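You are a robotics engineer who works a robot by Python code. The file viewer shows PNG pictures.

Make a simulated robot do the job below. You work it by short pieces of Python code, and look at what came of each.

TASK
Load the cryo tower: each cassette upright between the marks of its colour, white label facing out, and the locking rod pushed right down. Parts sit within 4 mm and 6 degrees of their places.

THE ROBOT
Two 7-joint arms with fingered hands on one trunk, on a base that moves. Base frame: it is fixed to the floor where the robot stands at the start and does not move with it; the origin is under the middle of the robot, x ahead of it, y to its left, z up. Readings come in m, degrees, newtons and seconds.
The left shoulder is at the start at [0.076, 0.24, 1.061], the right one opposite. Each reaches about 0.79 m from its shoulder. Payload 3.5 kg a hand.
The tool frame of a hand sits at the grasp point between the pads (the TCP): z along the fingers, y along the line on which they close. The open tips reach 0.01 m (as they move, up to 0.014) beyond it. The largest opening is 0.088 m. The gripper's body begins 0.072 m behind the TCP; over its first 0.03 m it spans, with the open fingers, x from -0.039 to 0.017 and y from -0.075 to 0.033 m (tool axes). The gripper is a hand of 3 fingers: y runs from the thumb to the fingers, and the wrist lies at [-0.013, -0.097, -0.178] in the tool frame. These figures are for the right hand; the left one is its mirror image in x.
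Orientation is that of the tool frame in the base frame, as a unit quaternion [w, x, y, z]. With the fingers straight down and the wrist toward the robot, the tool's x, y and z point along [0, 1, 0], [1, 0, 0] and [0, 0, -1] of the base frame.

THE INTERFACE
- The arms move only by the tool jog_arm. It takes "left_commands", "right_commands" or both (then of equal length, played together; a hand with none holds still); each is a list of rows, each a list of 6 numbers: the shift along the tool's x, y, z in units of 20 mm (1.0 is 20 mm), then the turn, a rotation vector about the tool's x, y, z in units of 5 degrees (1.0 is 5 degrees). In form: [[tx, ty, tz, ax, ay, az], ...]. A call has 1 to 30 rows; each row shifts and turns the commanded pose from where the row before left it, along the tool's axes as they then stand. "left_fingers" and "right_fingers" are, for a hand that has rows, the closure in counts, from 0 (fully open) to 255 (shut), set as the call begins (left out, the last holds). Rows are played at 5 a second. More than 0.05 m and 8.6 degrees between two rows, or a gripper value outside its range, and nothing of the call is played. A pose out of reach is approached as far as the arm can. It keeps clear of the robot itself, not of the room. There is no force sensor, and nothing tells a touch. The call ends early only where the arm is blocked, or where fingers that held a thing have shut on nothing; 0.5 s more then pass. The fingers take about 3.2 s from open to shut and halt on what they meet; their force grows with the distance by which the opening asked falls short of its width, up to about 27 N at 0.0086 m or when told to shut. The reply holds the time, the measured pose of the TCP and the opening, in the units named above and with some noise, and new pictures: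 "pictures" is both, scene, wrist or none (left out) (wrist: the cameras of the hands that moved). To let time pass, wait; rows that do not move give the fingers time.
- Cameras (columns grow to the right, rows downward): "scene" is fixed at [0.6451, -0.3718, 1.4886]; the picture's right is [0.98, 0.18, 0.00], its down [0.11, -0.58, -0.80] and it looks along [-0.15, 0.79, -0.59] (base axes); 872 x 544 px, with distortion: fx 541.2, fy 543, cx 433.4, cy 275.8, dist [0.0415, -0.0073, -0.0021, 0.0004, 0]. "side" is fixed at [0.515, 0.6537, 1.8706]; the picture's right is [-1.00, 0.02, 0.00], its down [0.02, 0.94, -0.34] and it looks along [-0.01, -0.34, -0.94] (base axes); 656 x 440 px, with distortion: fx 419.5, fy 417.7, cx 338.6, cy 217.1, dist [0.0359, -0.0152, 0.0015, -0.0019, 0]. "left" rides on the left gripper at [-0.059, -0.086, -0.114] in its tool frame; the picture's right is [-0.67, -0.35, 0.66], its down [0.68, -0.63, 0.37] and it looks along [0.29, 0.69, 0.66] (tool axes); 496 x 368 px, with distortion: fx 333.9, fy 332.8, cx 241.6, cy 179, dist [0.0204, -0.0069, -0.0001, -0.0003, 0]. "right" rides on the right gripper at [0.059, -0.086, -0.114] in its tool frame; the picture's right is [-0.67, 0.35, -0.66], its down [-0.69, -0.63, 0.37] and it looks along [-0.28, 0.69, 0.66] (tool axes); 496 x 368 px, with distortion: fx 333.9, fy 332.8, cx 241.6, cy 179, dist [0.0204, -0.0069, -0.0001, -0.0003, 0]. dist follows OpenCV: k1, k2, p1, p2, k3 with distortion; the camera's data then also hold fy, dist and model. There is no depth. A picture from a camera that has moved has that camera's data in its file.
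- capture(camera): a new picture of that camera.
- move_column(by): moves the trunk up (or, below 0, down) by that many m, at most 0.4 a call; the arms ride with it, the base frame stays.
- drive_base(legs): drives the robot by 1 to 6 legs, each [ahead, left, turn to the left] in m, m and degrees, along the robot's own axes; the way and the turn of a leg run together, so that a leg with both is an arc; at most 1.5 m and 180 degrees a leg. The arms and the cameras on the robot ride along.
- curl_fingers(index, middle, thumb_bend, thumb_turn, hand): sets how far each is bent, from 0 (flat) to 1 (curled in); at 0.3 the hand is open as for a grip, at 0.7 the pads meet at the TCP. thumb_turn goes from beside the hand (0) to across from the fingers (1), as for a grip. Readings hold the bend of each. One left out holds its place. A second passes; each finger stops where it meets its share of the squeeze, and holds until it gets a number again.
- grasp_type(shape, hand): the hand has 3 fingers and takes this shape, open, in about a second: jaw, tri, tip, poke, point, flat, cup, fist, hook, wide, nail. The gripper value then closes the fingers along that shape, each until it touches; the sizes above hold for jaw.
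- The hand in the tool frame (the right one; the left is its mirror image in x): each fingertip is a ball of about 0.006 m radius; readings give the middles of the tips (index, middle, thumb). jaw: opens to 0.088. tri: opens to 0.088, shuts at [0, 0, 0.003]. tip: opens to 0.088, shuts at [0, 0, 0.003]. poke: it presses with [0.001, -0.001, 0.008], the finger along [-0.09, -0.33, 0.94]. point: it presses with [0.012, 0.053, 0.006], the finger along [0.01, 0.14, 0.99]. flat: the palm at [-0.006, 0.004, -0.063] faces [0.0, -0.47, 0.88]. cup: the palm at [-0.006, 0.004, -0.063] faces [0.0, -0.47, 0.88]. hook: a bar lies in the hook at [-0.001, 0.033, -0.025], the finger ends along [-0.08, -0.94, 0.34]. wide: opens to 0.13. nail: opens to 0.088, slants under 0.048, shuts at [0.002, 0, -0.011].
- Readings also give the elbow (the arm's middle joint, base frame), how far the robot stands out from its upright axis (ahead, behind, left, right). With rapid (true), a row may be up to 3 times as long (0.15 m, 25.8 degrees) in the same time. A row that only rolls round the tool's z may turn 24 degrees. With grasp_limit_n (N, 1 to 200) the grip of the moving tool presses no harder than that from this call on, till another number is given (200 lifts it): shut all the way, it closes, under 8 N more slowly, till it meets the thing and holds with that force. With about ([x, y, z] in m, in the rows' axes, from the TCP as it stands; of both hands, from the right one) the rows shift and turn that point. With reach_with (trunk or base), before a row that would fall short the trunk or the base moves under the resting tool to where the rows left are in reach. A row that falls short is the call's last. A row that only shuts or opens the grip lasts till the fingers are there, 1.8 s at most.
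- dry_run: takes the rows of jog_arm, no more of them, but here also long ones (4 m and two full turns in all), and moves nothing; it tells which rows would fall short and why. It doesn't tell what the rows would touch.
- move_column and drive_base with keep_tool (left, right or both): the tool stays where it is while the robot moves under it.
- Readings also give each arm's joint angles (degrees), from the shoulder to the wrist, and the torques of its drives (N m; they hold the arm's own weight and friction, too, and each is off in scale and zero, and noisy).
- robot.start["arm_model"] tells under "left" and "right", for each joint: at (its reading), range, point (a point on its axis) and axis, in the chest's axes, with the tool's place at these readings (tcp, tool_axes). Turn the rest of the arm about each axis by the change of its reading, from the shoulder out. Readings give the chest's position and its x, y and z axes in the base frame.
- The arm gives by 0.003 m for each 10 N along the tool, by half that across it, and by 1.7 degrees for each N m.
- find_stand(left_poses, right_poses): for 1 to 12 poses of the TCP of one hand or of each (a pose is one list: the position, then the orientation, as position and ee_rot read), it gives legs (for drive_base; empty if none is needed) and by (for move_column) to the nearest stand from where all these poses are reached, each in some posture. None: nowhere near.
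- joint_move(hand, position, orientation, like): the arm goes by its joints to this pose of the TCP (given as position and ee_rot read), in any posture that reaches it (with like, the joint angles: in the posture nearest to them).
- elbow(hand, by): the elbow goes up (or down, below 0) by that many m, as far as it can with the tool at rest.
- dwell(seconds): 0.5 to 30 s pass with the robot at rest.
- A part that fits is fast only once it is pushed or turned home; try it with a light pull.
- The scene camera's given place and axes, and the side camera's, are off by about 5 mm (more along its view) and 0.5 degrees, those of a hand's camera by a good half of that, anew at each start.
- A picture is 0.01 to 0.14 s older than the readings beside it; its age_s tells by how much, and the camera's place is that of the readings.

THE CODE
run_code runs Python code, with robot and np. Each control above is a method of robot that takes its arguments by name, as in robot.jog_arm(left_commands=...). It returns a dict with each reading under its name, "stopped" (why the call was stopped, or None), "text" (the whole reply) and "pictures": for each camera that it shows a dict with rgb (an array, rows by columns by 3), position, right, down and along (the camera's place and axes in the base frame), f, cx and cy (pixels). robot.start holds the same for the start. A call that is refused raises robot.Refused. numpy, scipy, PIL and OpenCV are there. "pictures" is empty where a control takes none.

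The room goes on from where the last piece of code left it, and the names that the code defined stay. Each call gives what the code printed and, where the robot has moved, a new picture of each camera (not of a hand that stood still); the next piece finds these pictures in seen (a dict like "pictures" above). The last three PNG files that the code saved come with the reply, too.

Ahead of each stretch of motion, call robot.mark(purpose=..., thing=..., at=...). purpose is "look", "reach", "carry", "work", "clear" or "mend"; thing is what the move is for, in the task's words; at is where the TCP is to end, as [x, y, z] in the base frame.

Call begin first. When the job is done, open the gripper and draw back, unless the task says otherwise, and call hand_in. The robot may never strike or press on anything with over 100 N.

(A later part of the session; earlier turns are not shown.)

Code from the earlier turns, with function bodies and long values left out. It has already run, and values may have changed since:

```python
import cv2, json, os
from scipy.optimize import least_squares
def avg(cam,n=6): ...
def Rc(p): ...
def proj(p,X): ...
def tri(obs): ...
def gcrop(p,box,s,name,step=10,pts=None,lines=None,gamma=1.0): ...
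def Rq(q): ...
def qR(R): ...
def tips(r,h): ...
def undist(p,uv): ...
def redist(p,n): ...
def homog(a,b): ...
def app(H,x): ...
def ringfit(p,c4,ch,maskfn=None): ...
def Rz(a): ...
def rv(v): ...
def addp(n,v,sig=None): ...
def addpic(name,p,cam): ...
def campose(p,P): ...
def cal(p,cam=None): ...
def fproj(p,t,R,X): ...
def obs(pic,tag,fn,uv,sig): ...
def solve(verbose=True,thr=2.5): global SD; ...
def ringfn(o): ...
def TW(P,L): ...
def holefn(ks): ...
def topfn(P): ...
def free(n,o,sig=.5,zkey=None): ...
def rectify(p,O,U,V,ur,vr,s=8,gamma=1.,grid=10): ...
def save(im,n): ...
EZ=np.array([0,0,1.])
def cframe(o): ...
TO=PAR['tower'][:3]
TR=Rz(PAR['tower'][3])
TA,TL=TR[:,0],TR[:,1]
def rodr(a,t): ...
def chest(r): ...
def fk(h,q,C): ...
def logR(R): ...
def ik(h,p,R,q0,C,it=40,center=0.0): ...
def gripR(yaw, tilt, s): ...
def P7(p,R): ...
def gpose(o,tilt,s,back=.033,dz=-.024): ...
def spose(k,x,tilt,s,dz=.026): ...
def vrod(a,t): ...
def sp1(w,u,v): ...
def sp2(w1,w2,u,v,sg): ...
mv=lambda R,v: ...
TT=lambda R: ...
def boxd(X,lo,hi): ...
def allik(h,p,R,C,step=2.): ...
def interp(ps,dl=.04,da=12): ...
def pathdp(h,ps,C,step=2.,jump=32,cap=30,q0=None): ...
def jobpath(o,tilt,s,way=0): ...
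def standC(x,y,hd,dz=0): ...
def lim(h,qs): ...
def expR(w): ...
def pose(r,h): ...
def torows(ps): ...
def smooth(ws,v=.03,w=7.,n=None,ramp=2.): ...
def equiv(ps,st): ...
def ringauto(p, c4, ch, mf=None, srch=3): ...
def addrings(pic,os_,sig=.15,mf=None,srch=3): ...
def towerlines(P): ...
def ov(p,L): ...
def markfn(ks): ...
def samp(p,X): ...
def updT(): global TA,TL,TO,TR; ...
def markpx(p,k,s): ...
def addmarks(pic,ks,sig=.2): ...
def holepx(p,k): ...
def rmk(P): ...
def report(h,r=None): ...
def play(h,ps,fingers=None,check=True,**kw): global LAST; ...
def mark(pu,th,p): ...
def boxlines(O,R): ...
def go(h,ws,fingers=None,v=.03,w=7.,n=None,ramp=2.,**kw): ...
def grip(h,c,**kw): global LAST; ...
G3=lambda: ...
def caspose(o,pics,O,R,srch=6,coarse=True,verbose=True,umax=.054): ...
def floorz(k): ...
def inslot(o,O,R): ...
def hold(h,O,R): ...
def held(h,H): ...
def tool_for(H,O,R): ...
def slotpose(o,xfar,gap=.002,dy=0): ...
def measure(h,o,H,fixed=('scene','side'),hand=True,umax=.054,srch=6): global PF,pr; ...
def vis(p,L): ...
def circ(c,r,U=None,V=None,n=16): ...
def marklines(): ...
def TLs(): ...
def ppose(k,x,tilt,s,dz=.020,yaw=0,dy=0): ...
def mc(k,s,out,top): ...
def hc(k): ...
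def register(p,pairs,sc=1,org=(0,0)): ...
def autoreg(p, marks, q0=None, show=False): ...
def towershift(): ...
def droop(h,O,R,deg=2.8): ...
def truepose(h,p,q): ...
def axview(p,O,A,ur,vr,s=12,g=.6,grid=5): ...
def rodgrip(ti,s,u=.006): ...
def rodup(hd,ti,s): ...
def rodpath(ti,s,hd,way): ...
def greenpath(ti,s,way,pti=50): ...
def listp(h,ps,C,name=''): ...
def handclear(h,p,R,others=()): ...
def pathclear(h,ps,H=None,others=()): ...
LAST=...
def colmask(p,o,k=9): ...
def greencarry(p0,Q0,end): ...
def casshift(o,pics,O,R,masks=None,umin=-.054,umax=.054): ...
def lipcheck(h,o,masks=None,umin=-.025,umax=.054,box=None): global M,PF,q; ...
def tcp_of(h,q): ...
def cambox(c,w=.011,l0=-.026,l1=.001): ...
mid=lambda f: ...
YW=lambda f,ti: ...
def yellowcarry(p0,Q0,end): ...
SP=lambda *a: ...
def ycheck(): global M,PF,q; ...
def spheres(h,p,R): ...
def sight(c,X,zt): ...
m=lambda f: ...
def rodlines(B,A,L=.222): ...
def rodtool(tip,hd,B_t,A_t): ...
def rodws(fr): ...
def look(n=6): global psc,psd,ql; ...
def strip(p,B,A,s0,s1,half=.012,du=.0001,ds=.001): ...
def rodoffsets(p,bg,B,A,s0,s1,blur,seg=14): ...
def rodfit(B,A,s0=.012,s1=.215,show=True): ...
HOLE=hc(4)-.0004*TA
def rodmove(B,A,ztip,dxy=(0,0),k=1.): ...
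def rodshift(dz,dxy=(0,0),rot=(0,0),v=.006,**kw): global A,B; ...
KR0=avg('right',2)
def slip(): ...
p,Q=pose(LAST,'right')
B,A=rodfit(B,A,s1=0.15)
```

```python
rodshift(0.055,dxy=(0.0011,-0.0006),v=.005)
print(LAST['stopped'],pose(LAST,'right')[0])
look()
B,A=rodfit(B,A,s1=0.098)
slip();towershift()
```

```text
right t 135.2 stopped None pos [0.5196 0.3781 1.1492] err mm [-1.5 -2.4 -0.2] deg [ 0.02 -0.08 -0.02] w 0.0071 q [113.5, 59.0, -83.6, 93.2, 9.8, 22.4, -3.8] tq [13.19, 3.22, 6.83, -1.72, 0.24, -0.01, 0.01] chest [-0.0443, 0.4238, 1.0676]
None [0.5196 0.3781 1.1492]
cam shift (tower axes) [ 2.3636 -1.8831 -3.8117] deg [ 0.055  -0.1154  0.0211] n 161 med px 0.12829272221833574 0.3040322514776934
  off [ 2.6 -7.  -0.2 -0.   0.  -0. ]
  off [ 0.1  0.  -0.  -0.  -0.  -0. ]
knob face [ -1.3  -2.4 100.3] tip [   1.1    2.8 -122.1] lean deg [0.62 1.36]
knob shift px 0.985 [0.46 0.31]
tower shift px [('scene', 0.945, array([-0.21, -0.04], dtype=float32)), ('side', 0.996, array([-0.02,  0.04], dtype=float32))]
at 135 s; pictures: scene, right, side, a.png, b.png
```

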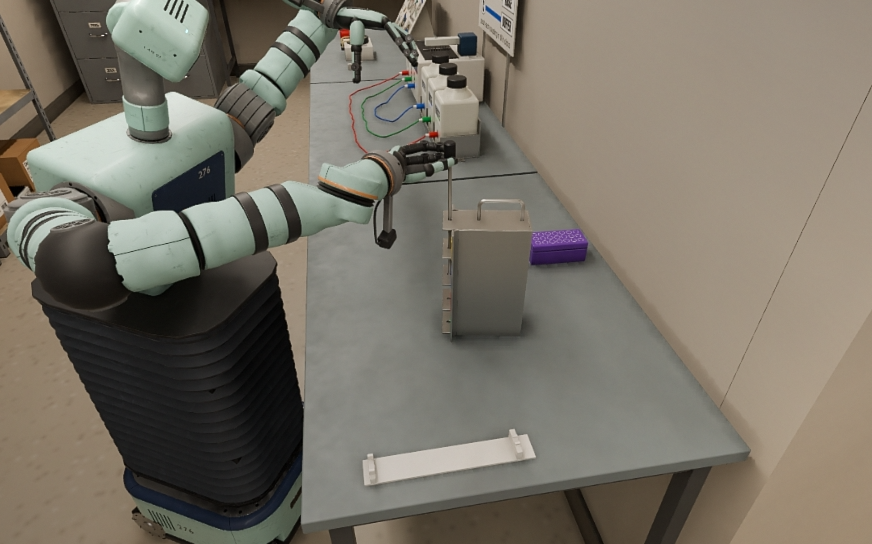

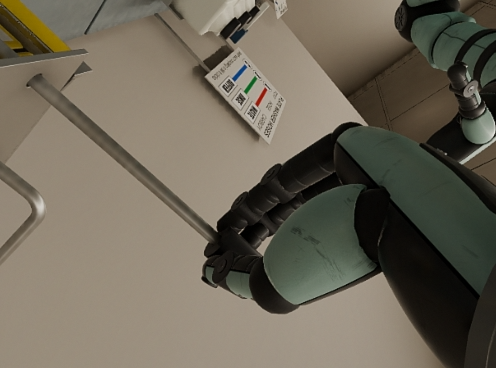

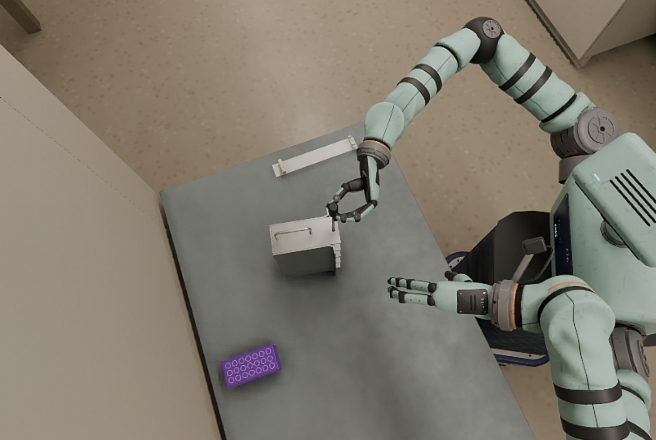

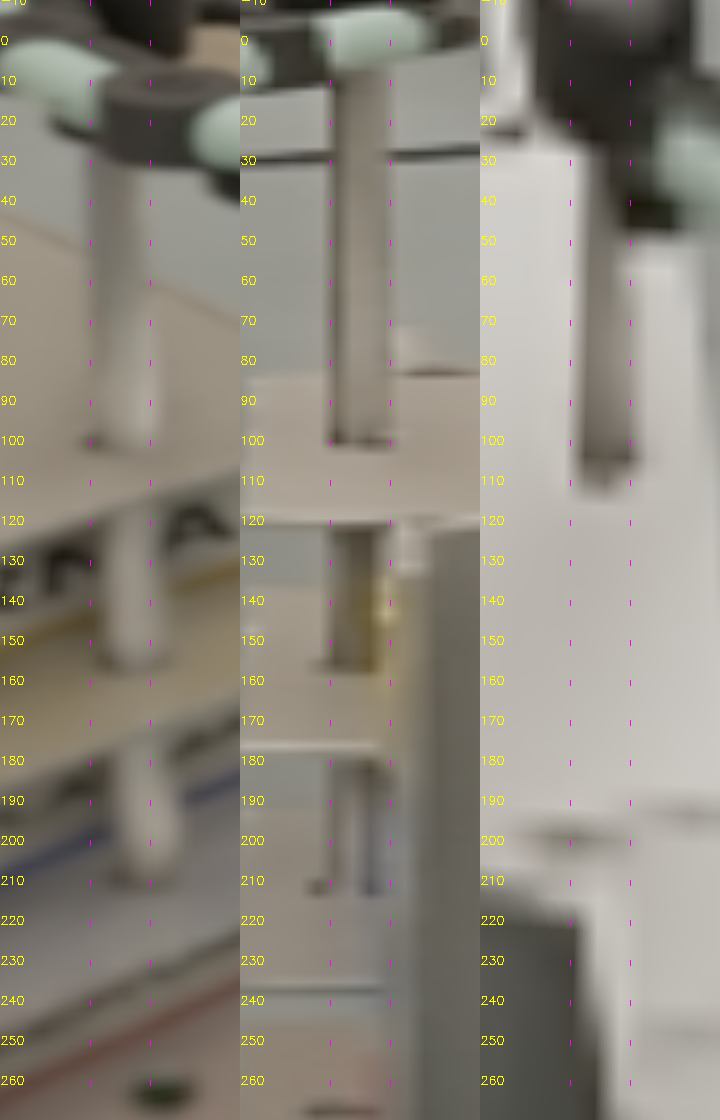

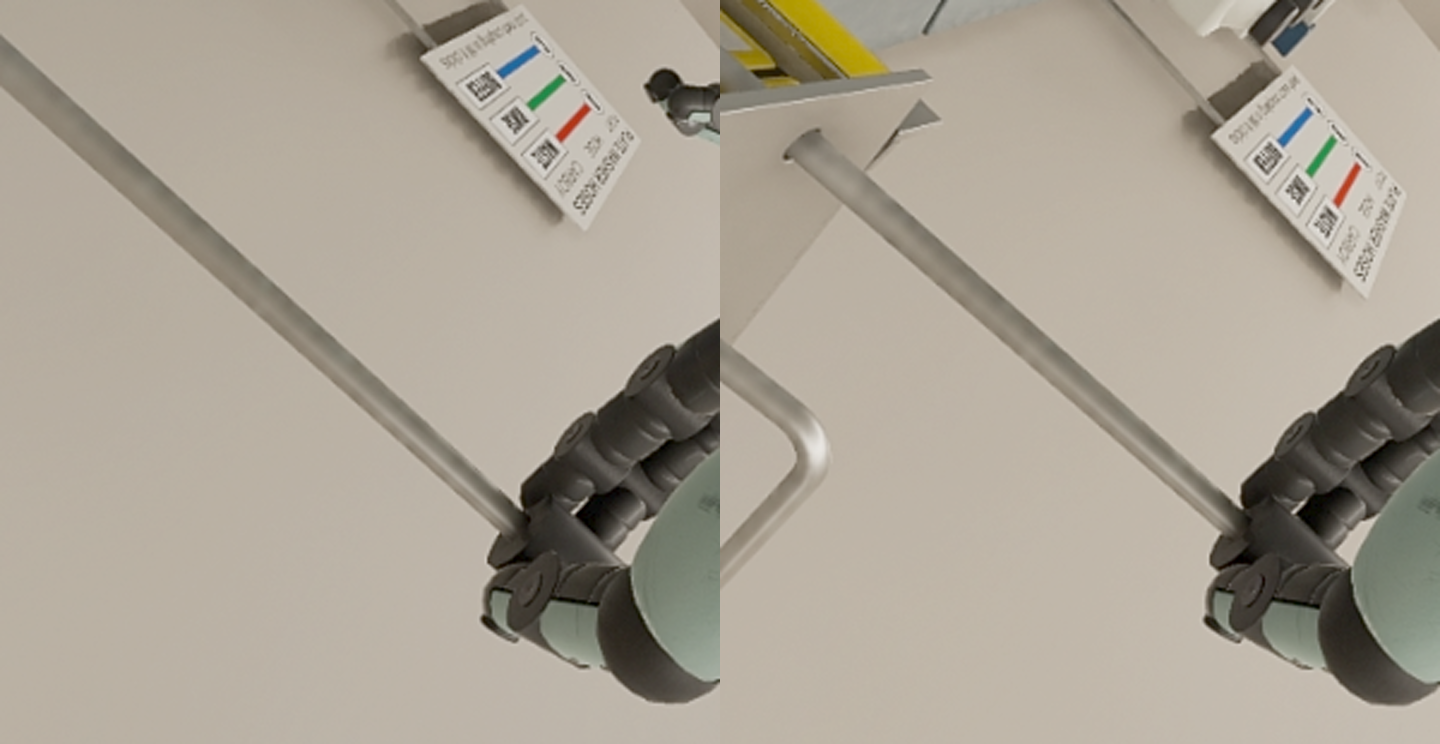

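```python
B=HOLE+TR@np.array([-0.0013,-0.0015,0.1003]);A=TR@np.array([0.0105,0.002,-1.]);A/=np.linalg.norm(A)
rodshift(0.076,dxy=(0.0009,0.0007),rot=(-0.45,0),v=.006)
print(LAST['stopped'],pose(LAST,'right')[0])
look()
slip();towershift()
def strips(B,A,name='a.png',s0=-.045,s1=.26,hw=.03):
    ims=[]
    for p in(ql,psc):
        n=strip(p,B,A,0,.01)[3];X=B+np.arange(s0,s1,.00025)[:,None,None]*A+np.arange(-hw,hw,.000125)[None,:,None]*n;im=np.ascontiguousarray((255*(samp(p,X)/255)**.7).astype(np.uint8))
        c=int(hw/.000125)
        for s in range(int(s0*100)*10,int(s1*1000),10):
            y=int(round((s*1e-3-s0)/.00025));im[y:y+4,[c-24,c+24]]=(255,0,255);cv2.putText(im,str(s),(0,y+4),0,.4,(255,255,0),1)
        ims.append(im)
    save(np.hstack(ims),name)
strips(HOLE,-EZ,s0=-.07,s1=.24)
```

```text
right t 138.4 stopped None pos [0.5232 0.3796 1.0714] err mm [ 2.8  0.7 -1.8] deg [-0.07  0.36 -0.09] w 0.0069 q [101.3, 56.4, -78.7, 95.1, 8.5, 19.6, -10.9] tq [13.57, 3.96, 6.81, -0.81, 0.12, 0.07, -0.04] chest [-0.0443, 0.4238, 1.0676]
None [0.5232 0.3796 1.0714]
cam shift (tower axes) [ 2.6839 -2.1698 -4.0663] deg [ 0.0723 -0.0954  0.0161] n 146 med px 0.14143296184774157 0.3262978664590565
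knob shift px 0.941 [-1.23 -0.32]
tower shift px [('scene', 0.976, array([-0.11, -0.04], dtype=float32)), ('side', 0.998, array([0.02, 0.03], dtype=float32))]
at 138 s; pictures: scene, right, side, b.png, a.png
```

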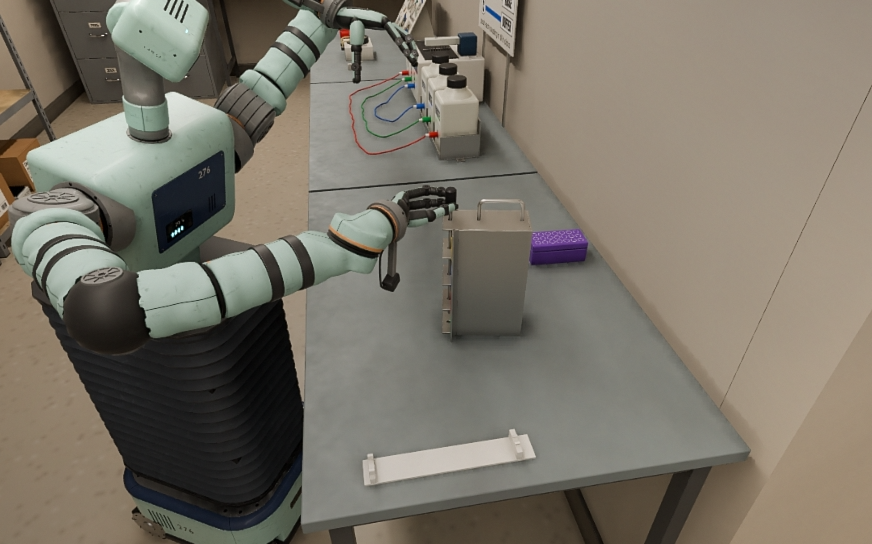

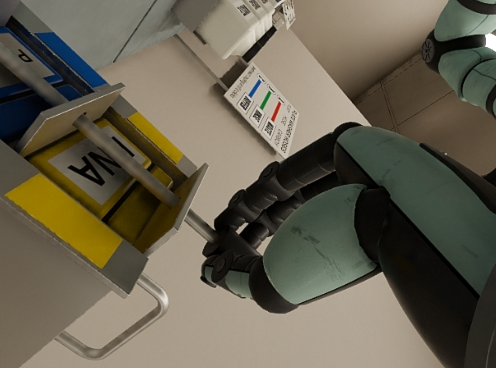

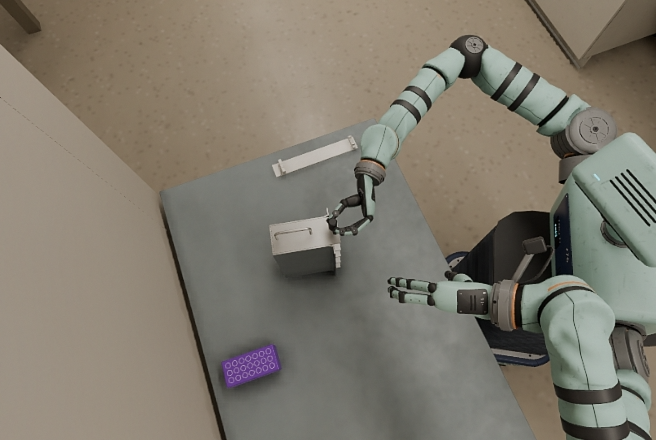

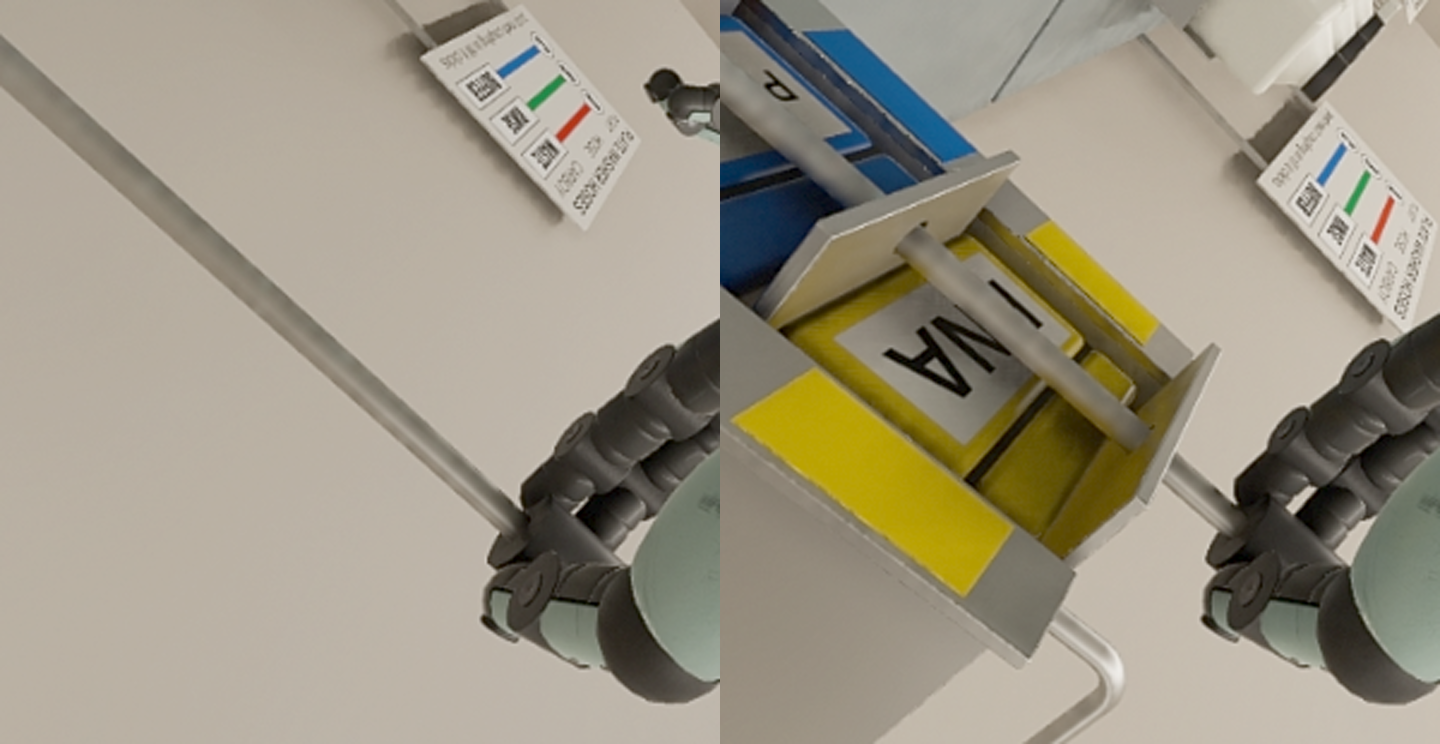

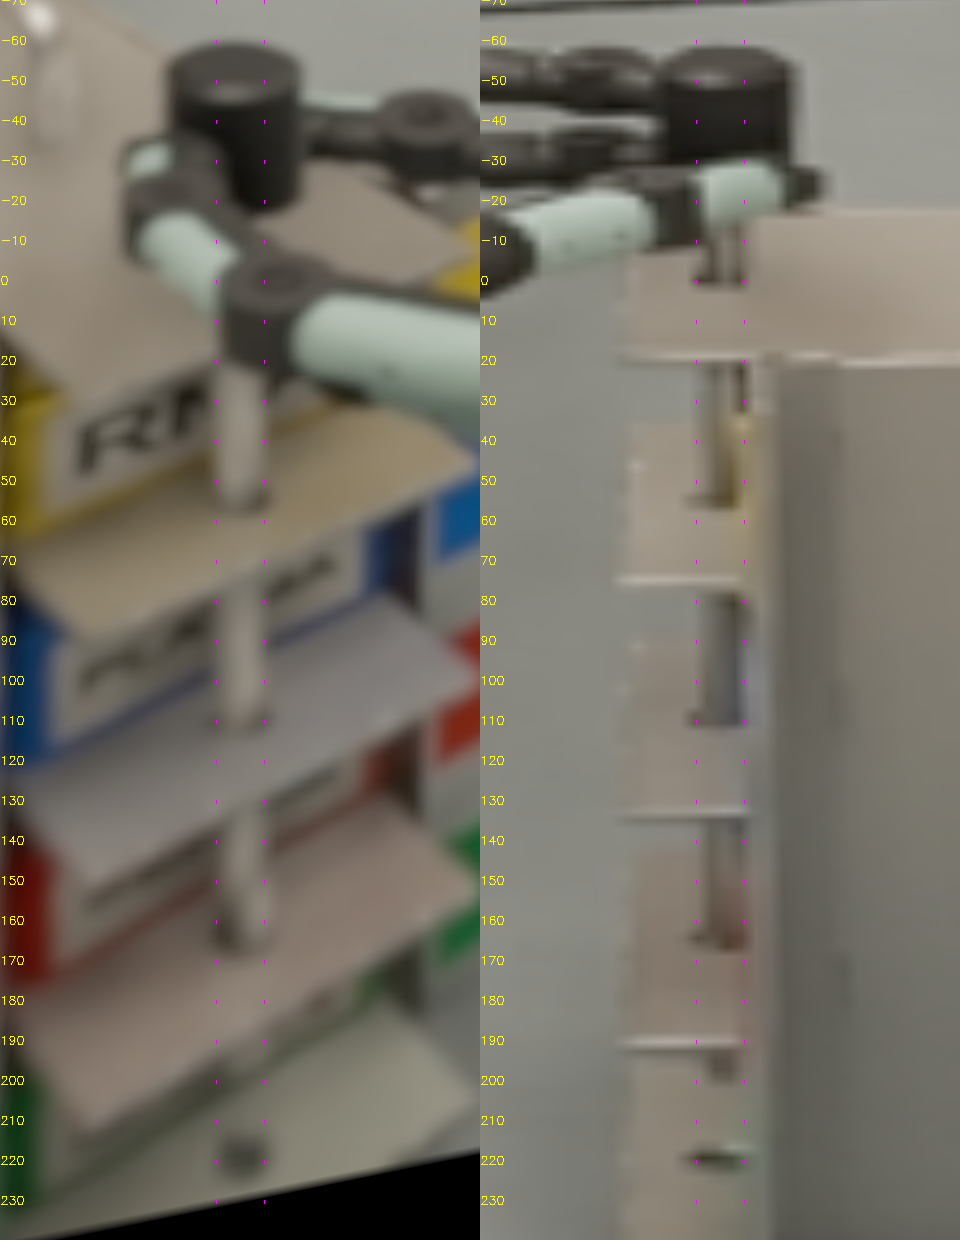

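```python
B=HOLE+TR@np.array([0.0006,-0.0003,0.022]);A=-EZ.copy()
rodshift(0.0145,dxy=(-0.0011,0.0),v=.004)
print(LAST['stopped'],pose(LAST,'right')[0])
look()
slip();towershift()
strips(HOLE,-EZ,s0=-.07,s1=.24)
print(LAST['text'])
```

```text
right t 139.9 stopped None pos [0.5218 0.3768 1.0577] err mm [-0.3 -2.6  0.8] deg [0. 0. 0.] w 0.0069 q [98.7, 56.1, -77.7, 95.4, 8.0, 19.4, -12.5] tq [13.33, 4.22, 7.01, -0.6, 0.16, 0.03, -0.04] chest [-0.0444, 0.4239, 1.0676]
None [0.5218 0.3768 1.0577]
cam shift (tower axes) [ 1.6822 -2.2694 -2.4973] deg [ 0.0348 -0.0441  0.2327] n 145 med px 0.14984951603174634 0.31982410019441426
knob shift px 0.748 [ 7.18 -1.98]
tower shift px [('scene', 0.986, array([-0.07,  0.02], dtype=float32)), ('side', 0.999, array([-0.  ,  0.03], dtype=float32))]
t: 139.9
left_position: [0.389, 0.5231, 1.2321]
left_ee_rot: [0.283, 0.631, 0.721, -0.045]
left_width: 0.0832
left_shape: jaw
left_bend: [0.3, 0.3, 0.33, 0.98]
left_fingertips: [[-0.0059, 0.0499, 0.0022], [0.0086, 0.0493, 0.0039], [-0.0002, -0.0501, 0.0013]]
left_joint angles: [152.8, 89.4, -85.6, 125.3, -120.8, 93.2, -109.1]
left_joint torques: [7.72, -2.83, 2.74, -4.52, -0.53, -0.3, -0.02]
left_elbow: [0.1754, 0.8583, 1.2582]
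right_position: [0.5218, 0.3768, 1.0577]
right_ee_rot: [0.666, -0.198, 0.696, 0.182]
right_width: 0.0069
right_shape: jaw
right_bend: [0.65, 0.66, 0.63, 1.0]
right_fingertips: [[0.006, 0.0095, 0.004], [-0.0091, 0.0104, 0.0037], [-0.0004, -0.0135, 0.0022]]
right_joint angles: [98.7, 56.1, -77.7, 95.4, 8.0, 19.4, -12.5]
right_joint torques: [13.33, 4.22, 7.01, -0.6, 0.16, 0.03, -0.04]
right_elbow: [0.2159, -0.0028, 1.1017]
right joints allow a turn about the tool's z of: [100.0, -90.0]
trunk travel left (down, up): [-0.15, 0.304]
robot x, y, heading: [-0.09, 0.4289, -8.7]
stands out: [0.634, 0.248, 0.529, 0.447]
chest position: [-0.0444, 0.4239, 1.0676]
chest axes: [[0.9582, -0.1479, -0.245], [0.1525, 0.9883, -0.0005], [0.2422, -0.0369, 0.9695]]
at 140 s; pictures: scene, right, side, b.png, a.png
```

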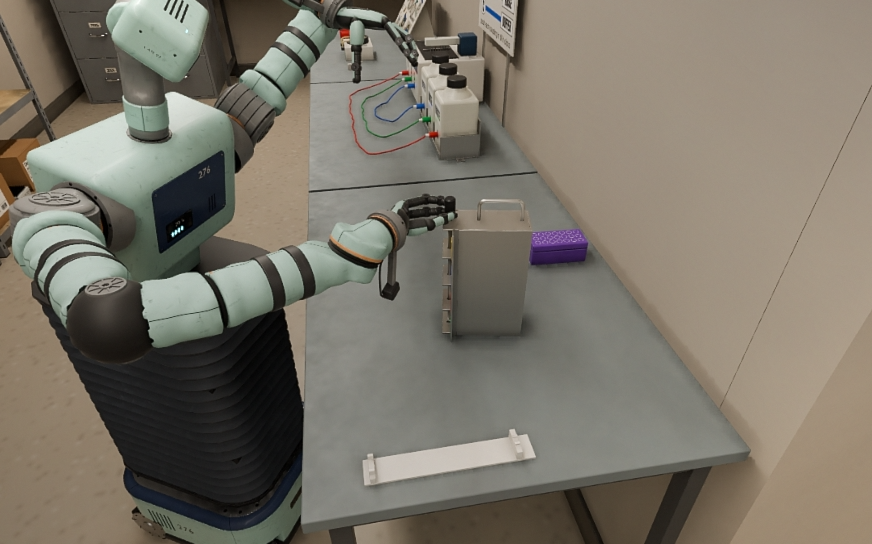

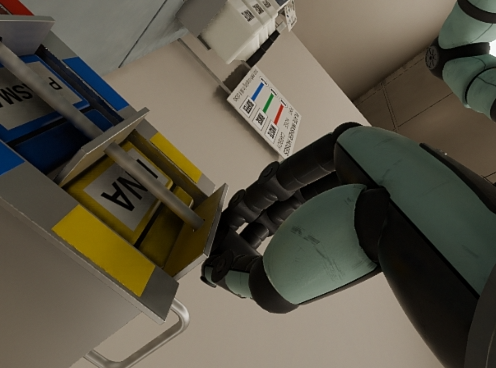

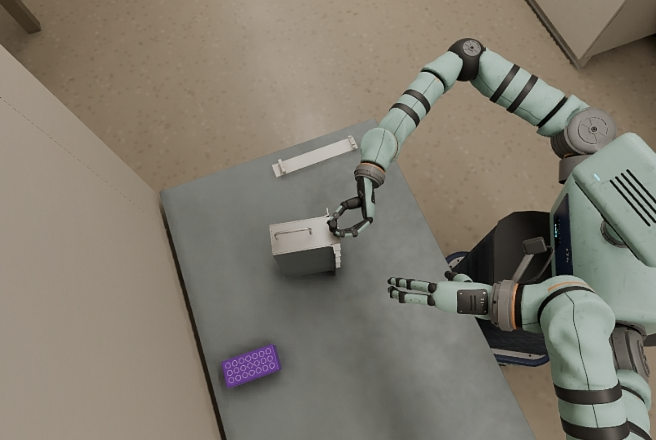

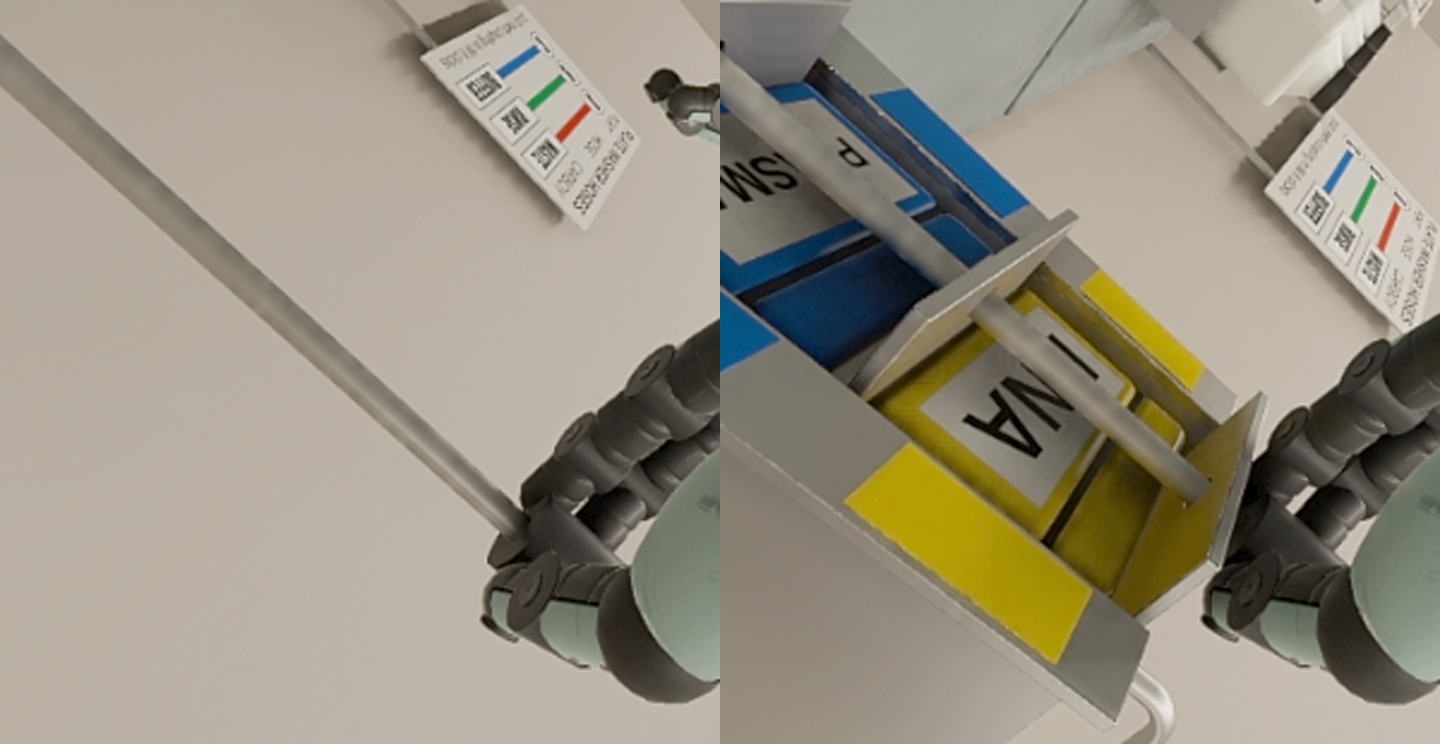

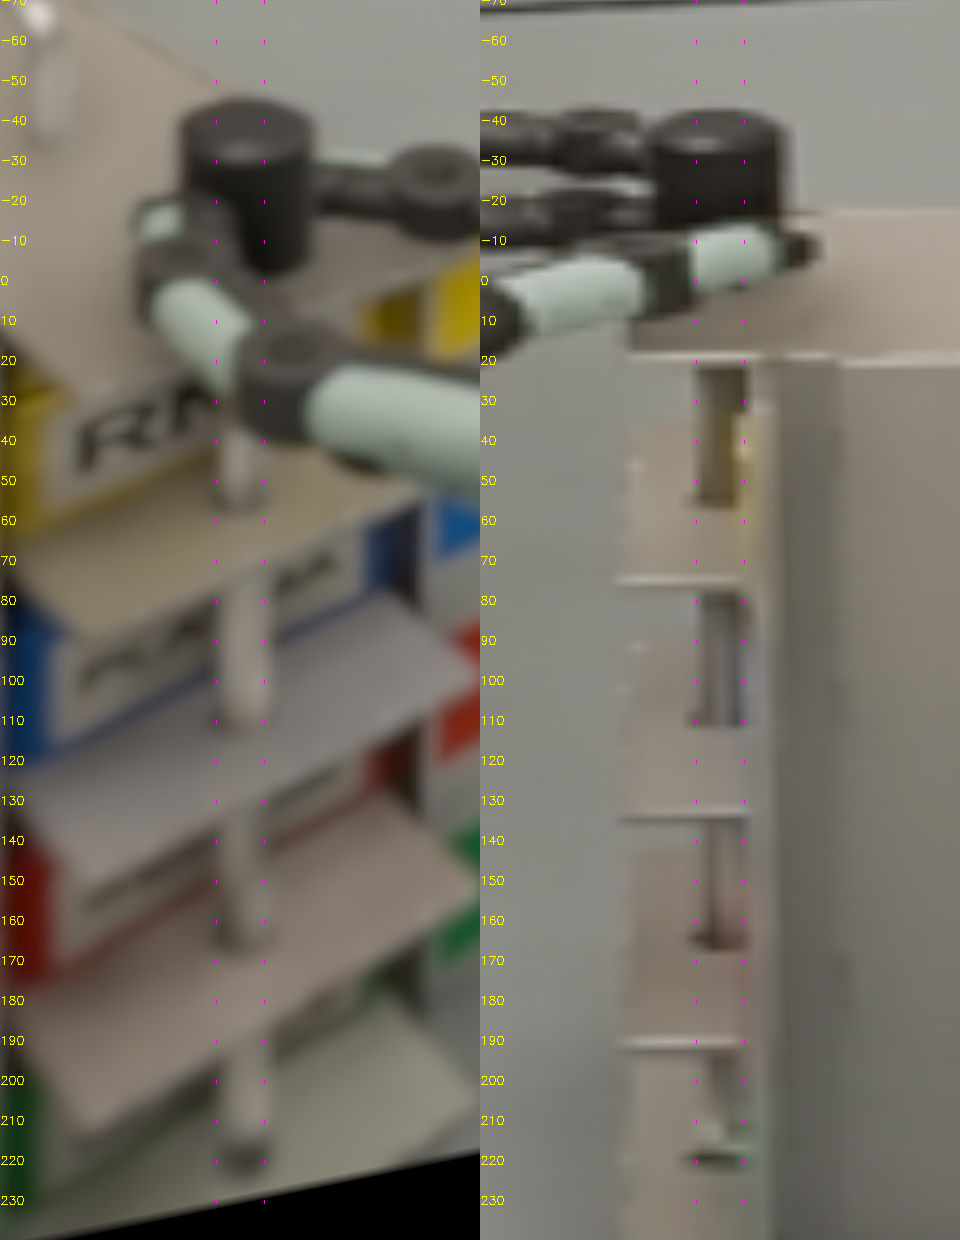

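```python
grip('right',160)
look()
towershift()
strips(HOLE,-EZ,s0=-.07,s1=.24)
print(LAST['right_fingertips'],LAST['right_position'])
```

```text
right t 141.3 stopped None pos [0.5218 0.3767 1.0578] err mm [-0.3 -2.7  0.9] deg [-0.24 -0.07 -0.07] w 0.0339 q [98.8, 56.1, -77.8, 95.4, 8.0, 19.4, -12.4] tq [13.53, 4.07, 6.74, -0.17, 0.22, 0.11, 0.05] chest [-0.0444, 0.4237, 1.0676]
[[0.0043, 0.0227, 0.0025], [-0.0086, 0.0227, 0.0033], [0.0002, -0.0224, 0.0023]]
cam shift (tower axes) [ 2.5569 -2.3649 -3.7523] deg [ 0.0863 -0.0777  0.05  ] n 137 med px 0.12419145350929417 0.3086844632646236
tower shift px [('scene', 0.986, array([-0.09,  0.02], dtype=float32)), ('side', 0.998, array([-0.01,  0.03], dtype=float32))]
[[0.0043, 0.0227, 0.0025], [-0.0086, 0.0227, 0.0033], [0.0002, -0.0224, 0.0023]] [0.5218, 0.3767, 1.0578]
at 141 s; pictures: scene, right, side, a.png
```

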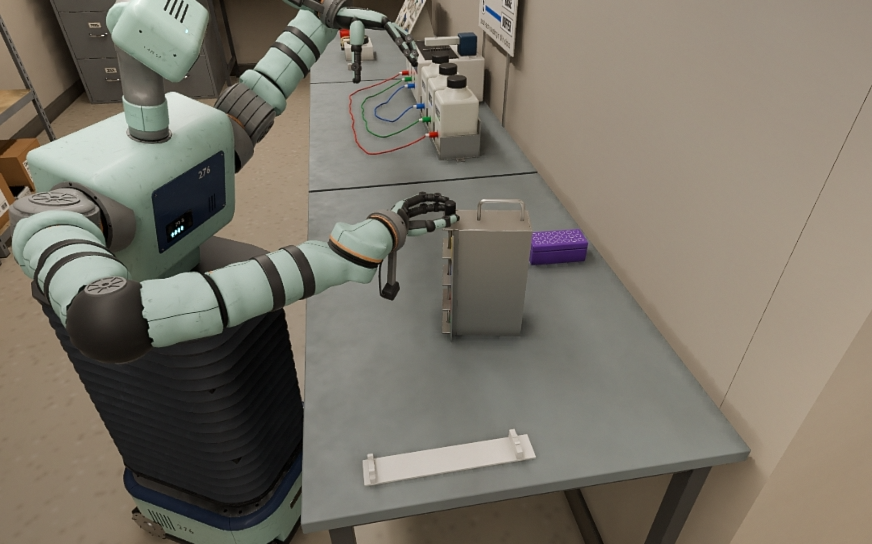

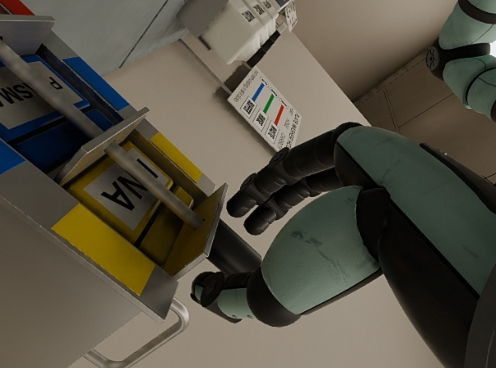

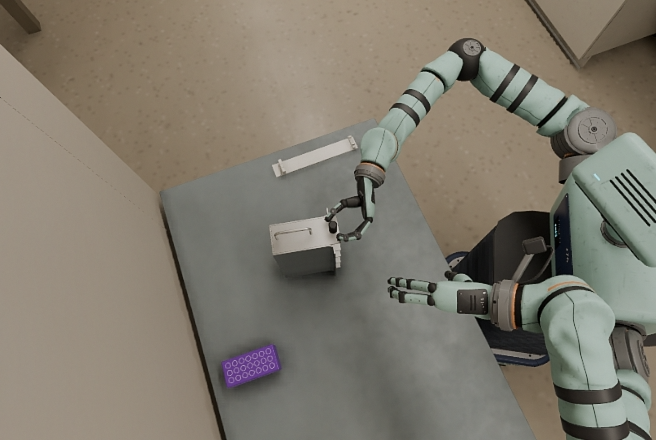

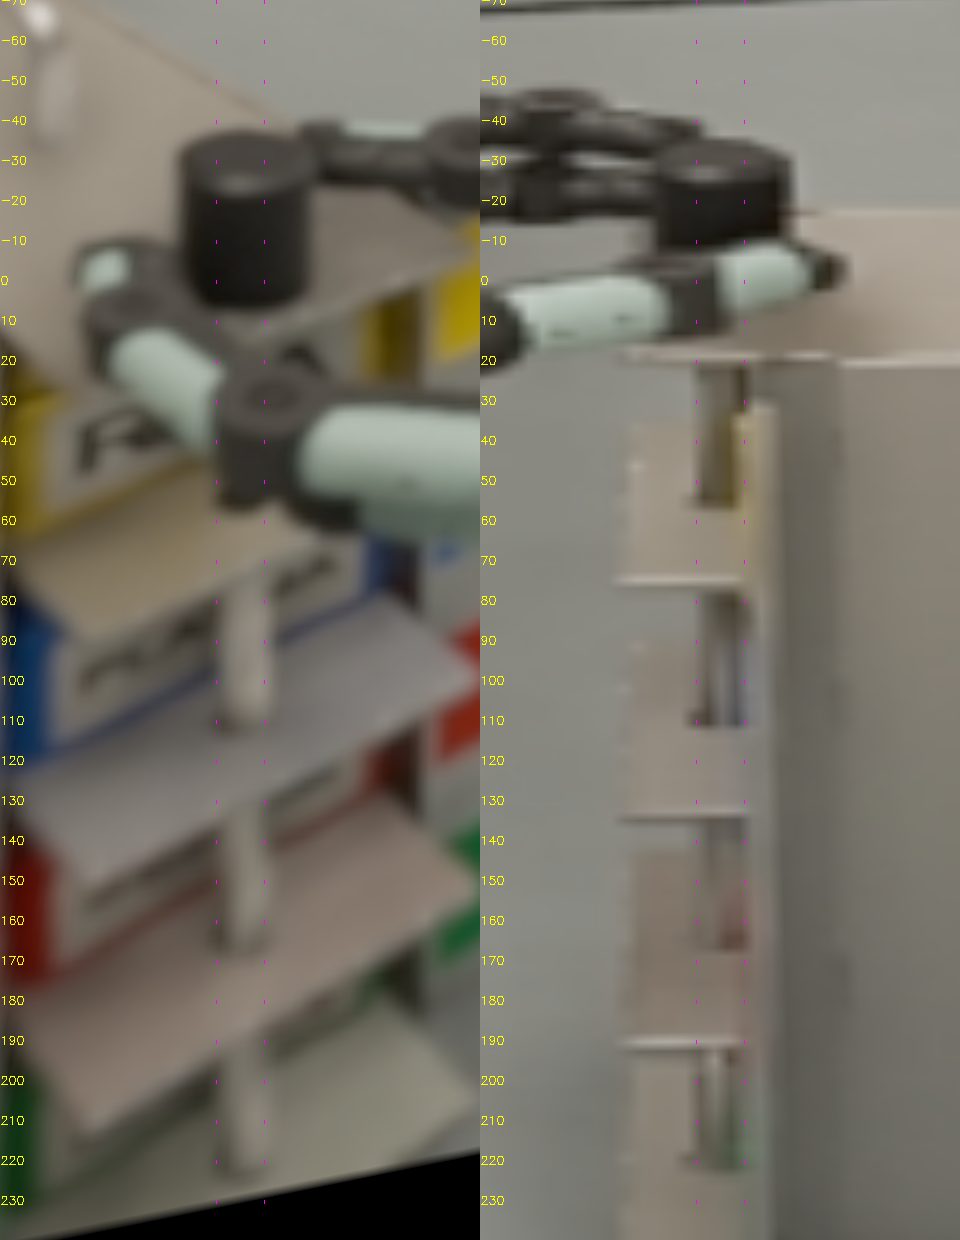

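```python
def circ(c,r,n=60): 
    t=np.linspace(0,2*np.pi,n);return c+r*(np.cos(t)[:,None]*TA+np.sin(t)[:,None]*TL)
def knobfit(p,x0=(0,0,0,30,8.5),arcs=('bot','top','l','r')):
    x=np.array(x0,float)
    v=np.array(p['position'])-HOLE;v[2]=0;v/=np.linalg.norm(v);u=np.cross(EZ,v)
    def pts(x):
        c=HOLE+(x[0]*TA+x[1]*TL)*1e-3;r=x[4]*1e-3;P=[];N=[]
        for t in np.radians(np.arange(-60,61,8)):
            d=np.cos(t)*v+np.sin(t)*u
            if 'bot' in arcs: P.append(c+x[2]*1e-3*EZ+r*d);N.append(d)
            if 'top' in arcs and abs(t)<.75: P.append(c+x[3]*1e-3*EZ-r*d);N.append(-d)
        for z in np.arange(12,22,1.5):
            if 'l' in arcs: P.append(c+z*1e-3*EZ+r*u);N.append(u)
            if 'r' in arcs: P.append(c+z*1e-3*EZ-r*u);N.append(-u)
        return np.array(P),np.array(N)
    for it in range(3):
        P,N=pts(x);ss=np.arange(-.003,.003,.0001)
        g=samp(p,P[:,None,:]+ss[None,:,None]*N[:,None,:]).astype(float).mean(2)
        from scipy.ndimage import gaussian_filter1d as gf
        d=gf(g,4,axis=1,order=1);k=d.argmax(1);E=P+ss[k][:,None]*N;e=proj(p,E);n=proj(p,P+1e-3*N)-proj(p,P);n/=np.linalg.norm(n,axis=1)[:,None]
        f=lambda y:np.r_[((proj(p,pts(y)[0])-e)*n).sum(1),(y[0]-.2)*2]
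        x=least_squares(f,x,loss='cauchy',f_scale=.3).x
    print(np.round(x,2),'res',np.round(np.median(np.abs(f(x))),2));return x
x=knobfit(ql)
c=HOLE+(x[0]*TA+x[1]*TL)*1e-3
u0=proj(ql,HOLE[None])[0];b=(int(u0[0])-50,int(u0[1])-50,min(496,int(u0[0])+50),int(u0[1])+50)
im=cv2.resize((255*(ql['rgb'][b[1]:b[3],b[0]:b[2]]/255)**.6).astype(np.uint8),None,fx=8,fy=8,interpolation=cv2.INTER_CUBIC);im2=im.copy()
for z in (0,x[3]):
    for q in proj(ql,circ(c+z*1e-3*EZ,x[4]*1e-3)): cv2.circle(im2,(int((q[0]-b[0]+.5)*8),int((q[1]-b[1]+.5)*8)),1,(255,0,255),-1)
save(np.hstack([im,im2]),'a.png')
r=avg('right',6);save(cv2.resize((255*(r['rgb'][150:330,130:310]/255)**.5).astype(np.uint8),None,fx=5,fy=5,interpolation=cv2.INTER_CUBIC),'b.png')
```

```text
[ 0.21 -0.79 -0.36 29.84  8.27] res 0.08
at 141 s; pictures: a.png, b.png
```

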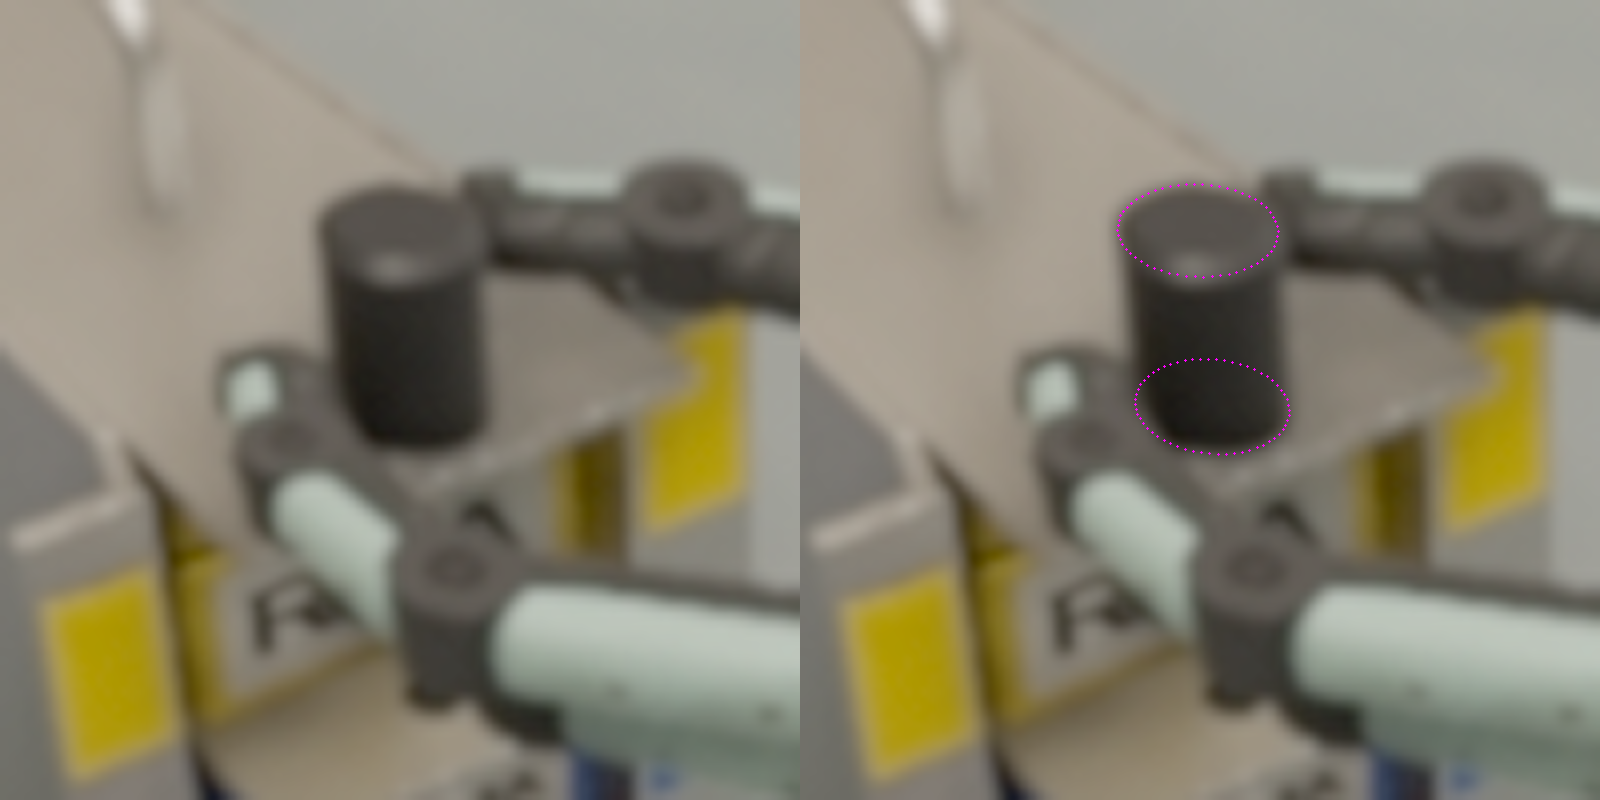

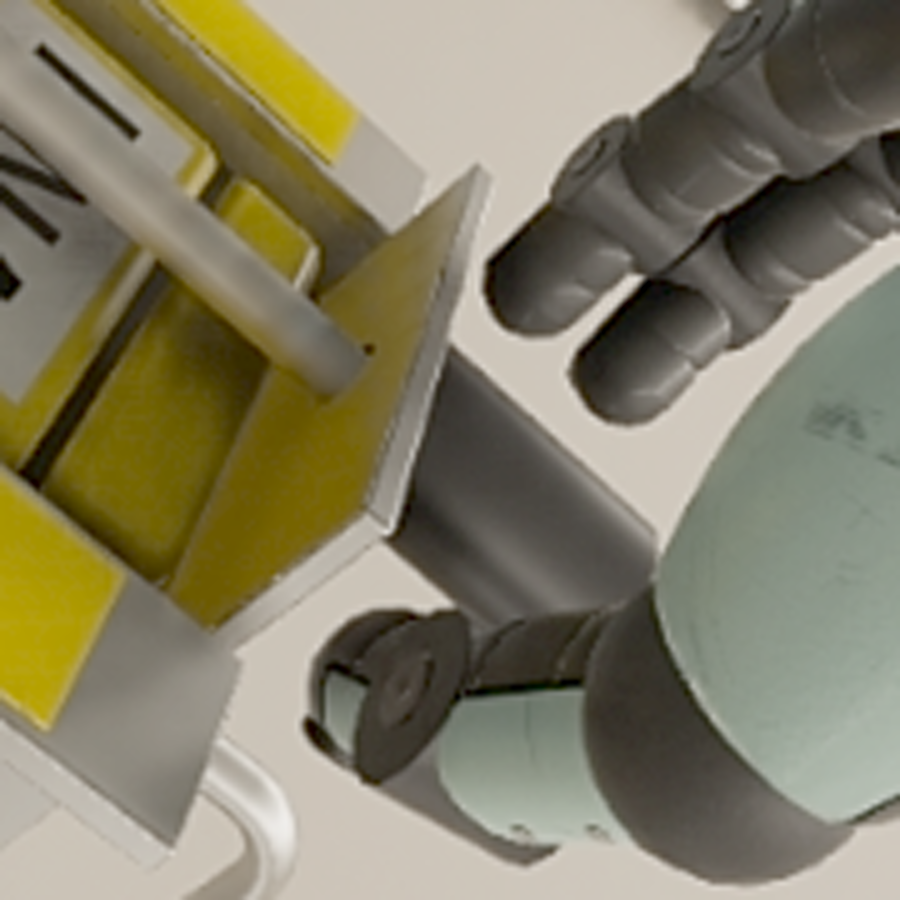

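```python
p,Q=pose(LAST,'right');tips=p+np.array(LAST['right_fingertips'])@Q.T
print(np.round((tips-HOLE)@TR*1e3,1)); print('knob in tool',Q.T@(c+0.03*EZ-p))
gcrop(ql,(390,195,496,295),8,'a.png',10,pts=proj(ql,tips),gamma=.6)
gcrop(psc,(410,180,490,245),11,'b.png',10,pts=proj(psc,tips),gamma=.6)
gcrop(psd,(305,190,375,250),12,'c.png',10,pts=proj(psd,np.vstack([tips,c+.03*EZ])),gamma=.6)
```

```text
[[ -9.7  21.8  10.3]
 [ -8.5  22.6  23.1]
 [  7.5 -19.8  15. ]]
knob in tool [-0.0151 -0.0023  0.0021]
at 141 s; pictures: a.png, b.png, c.png
```

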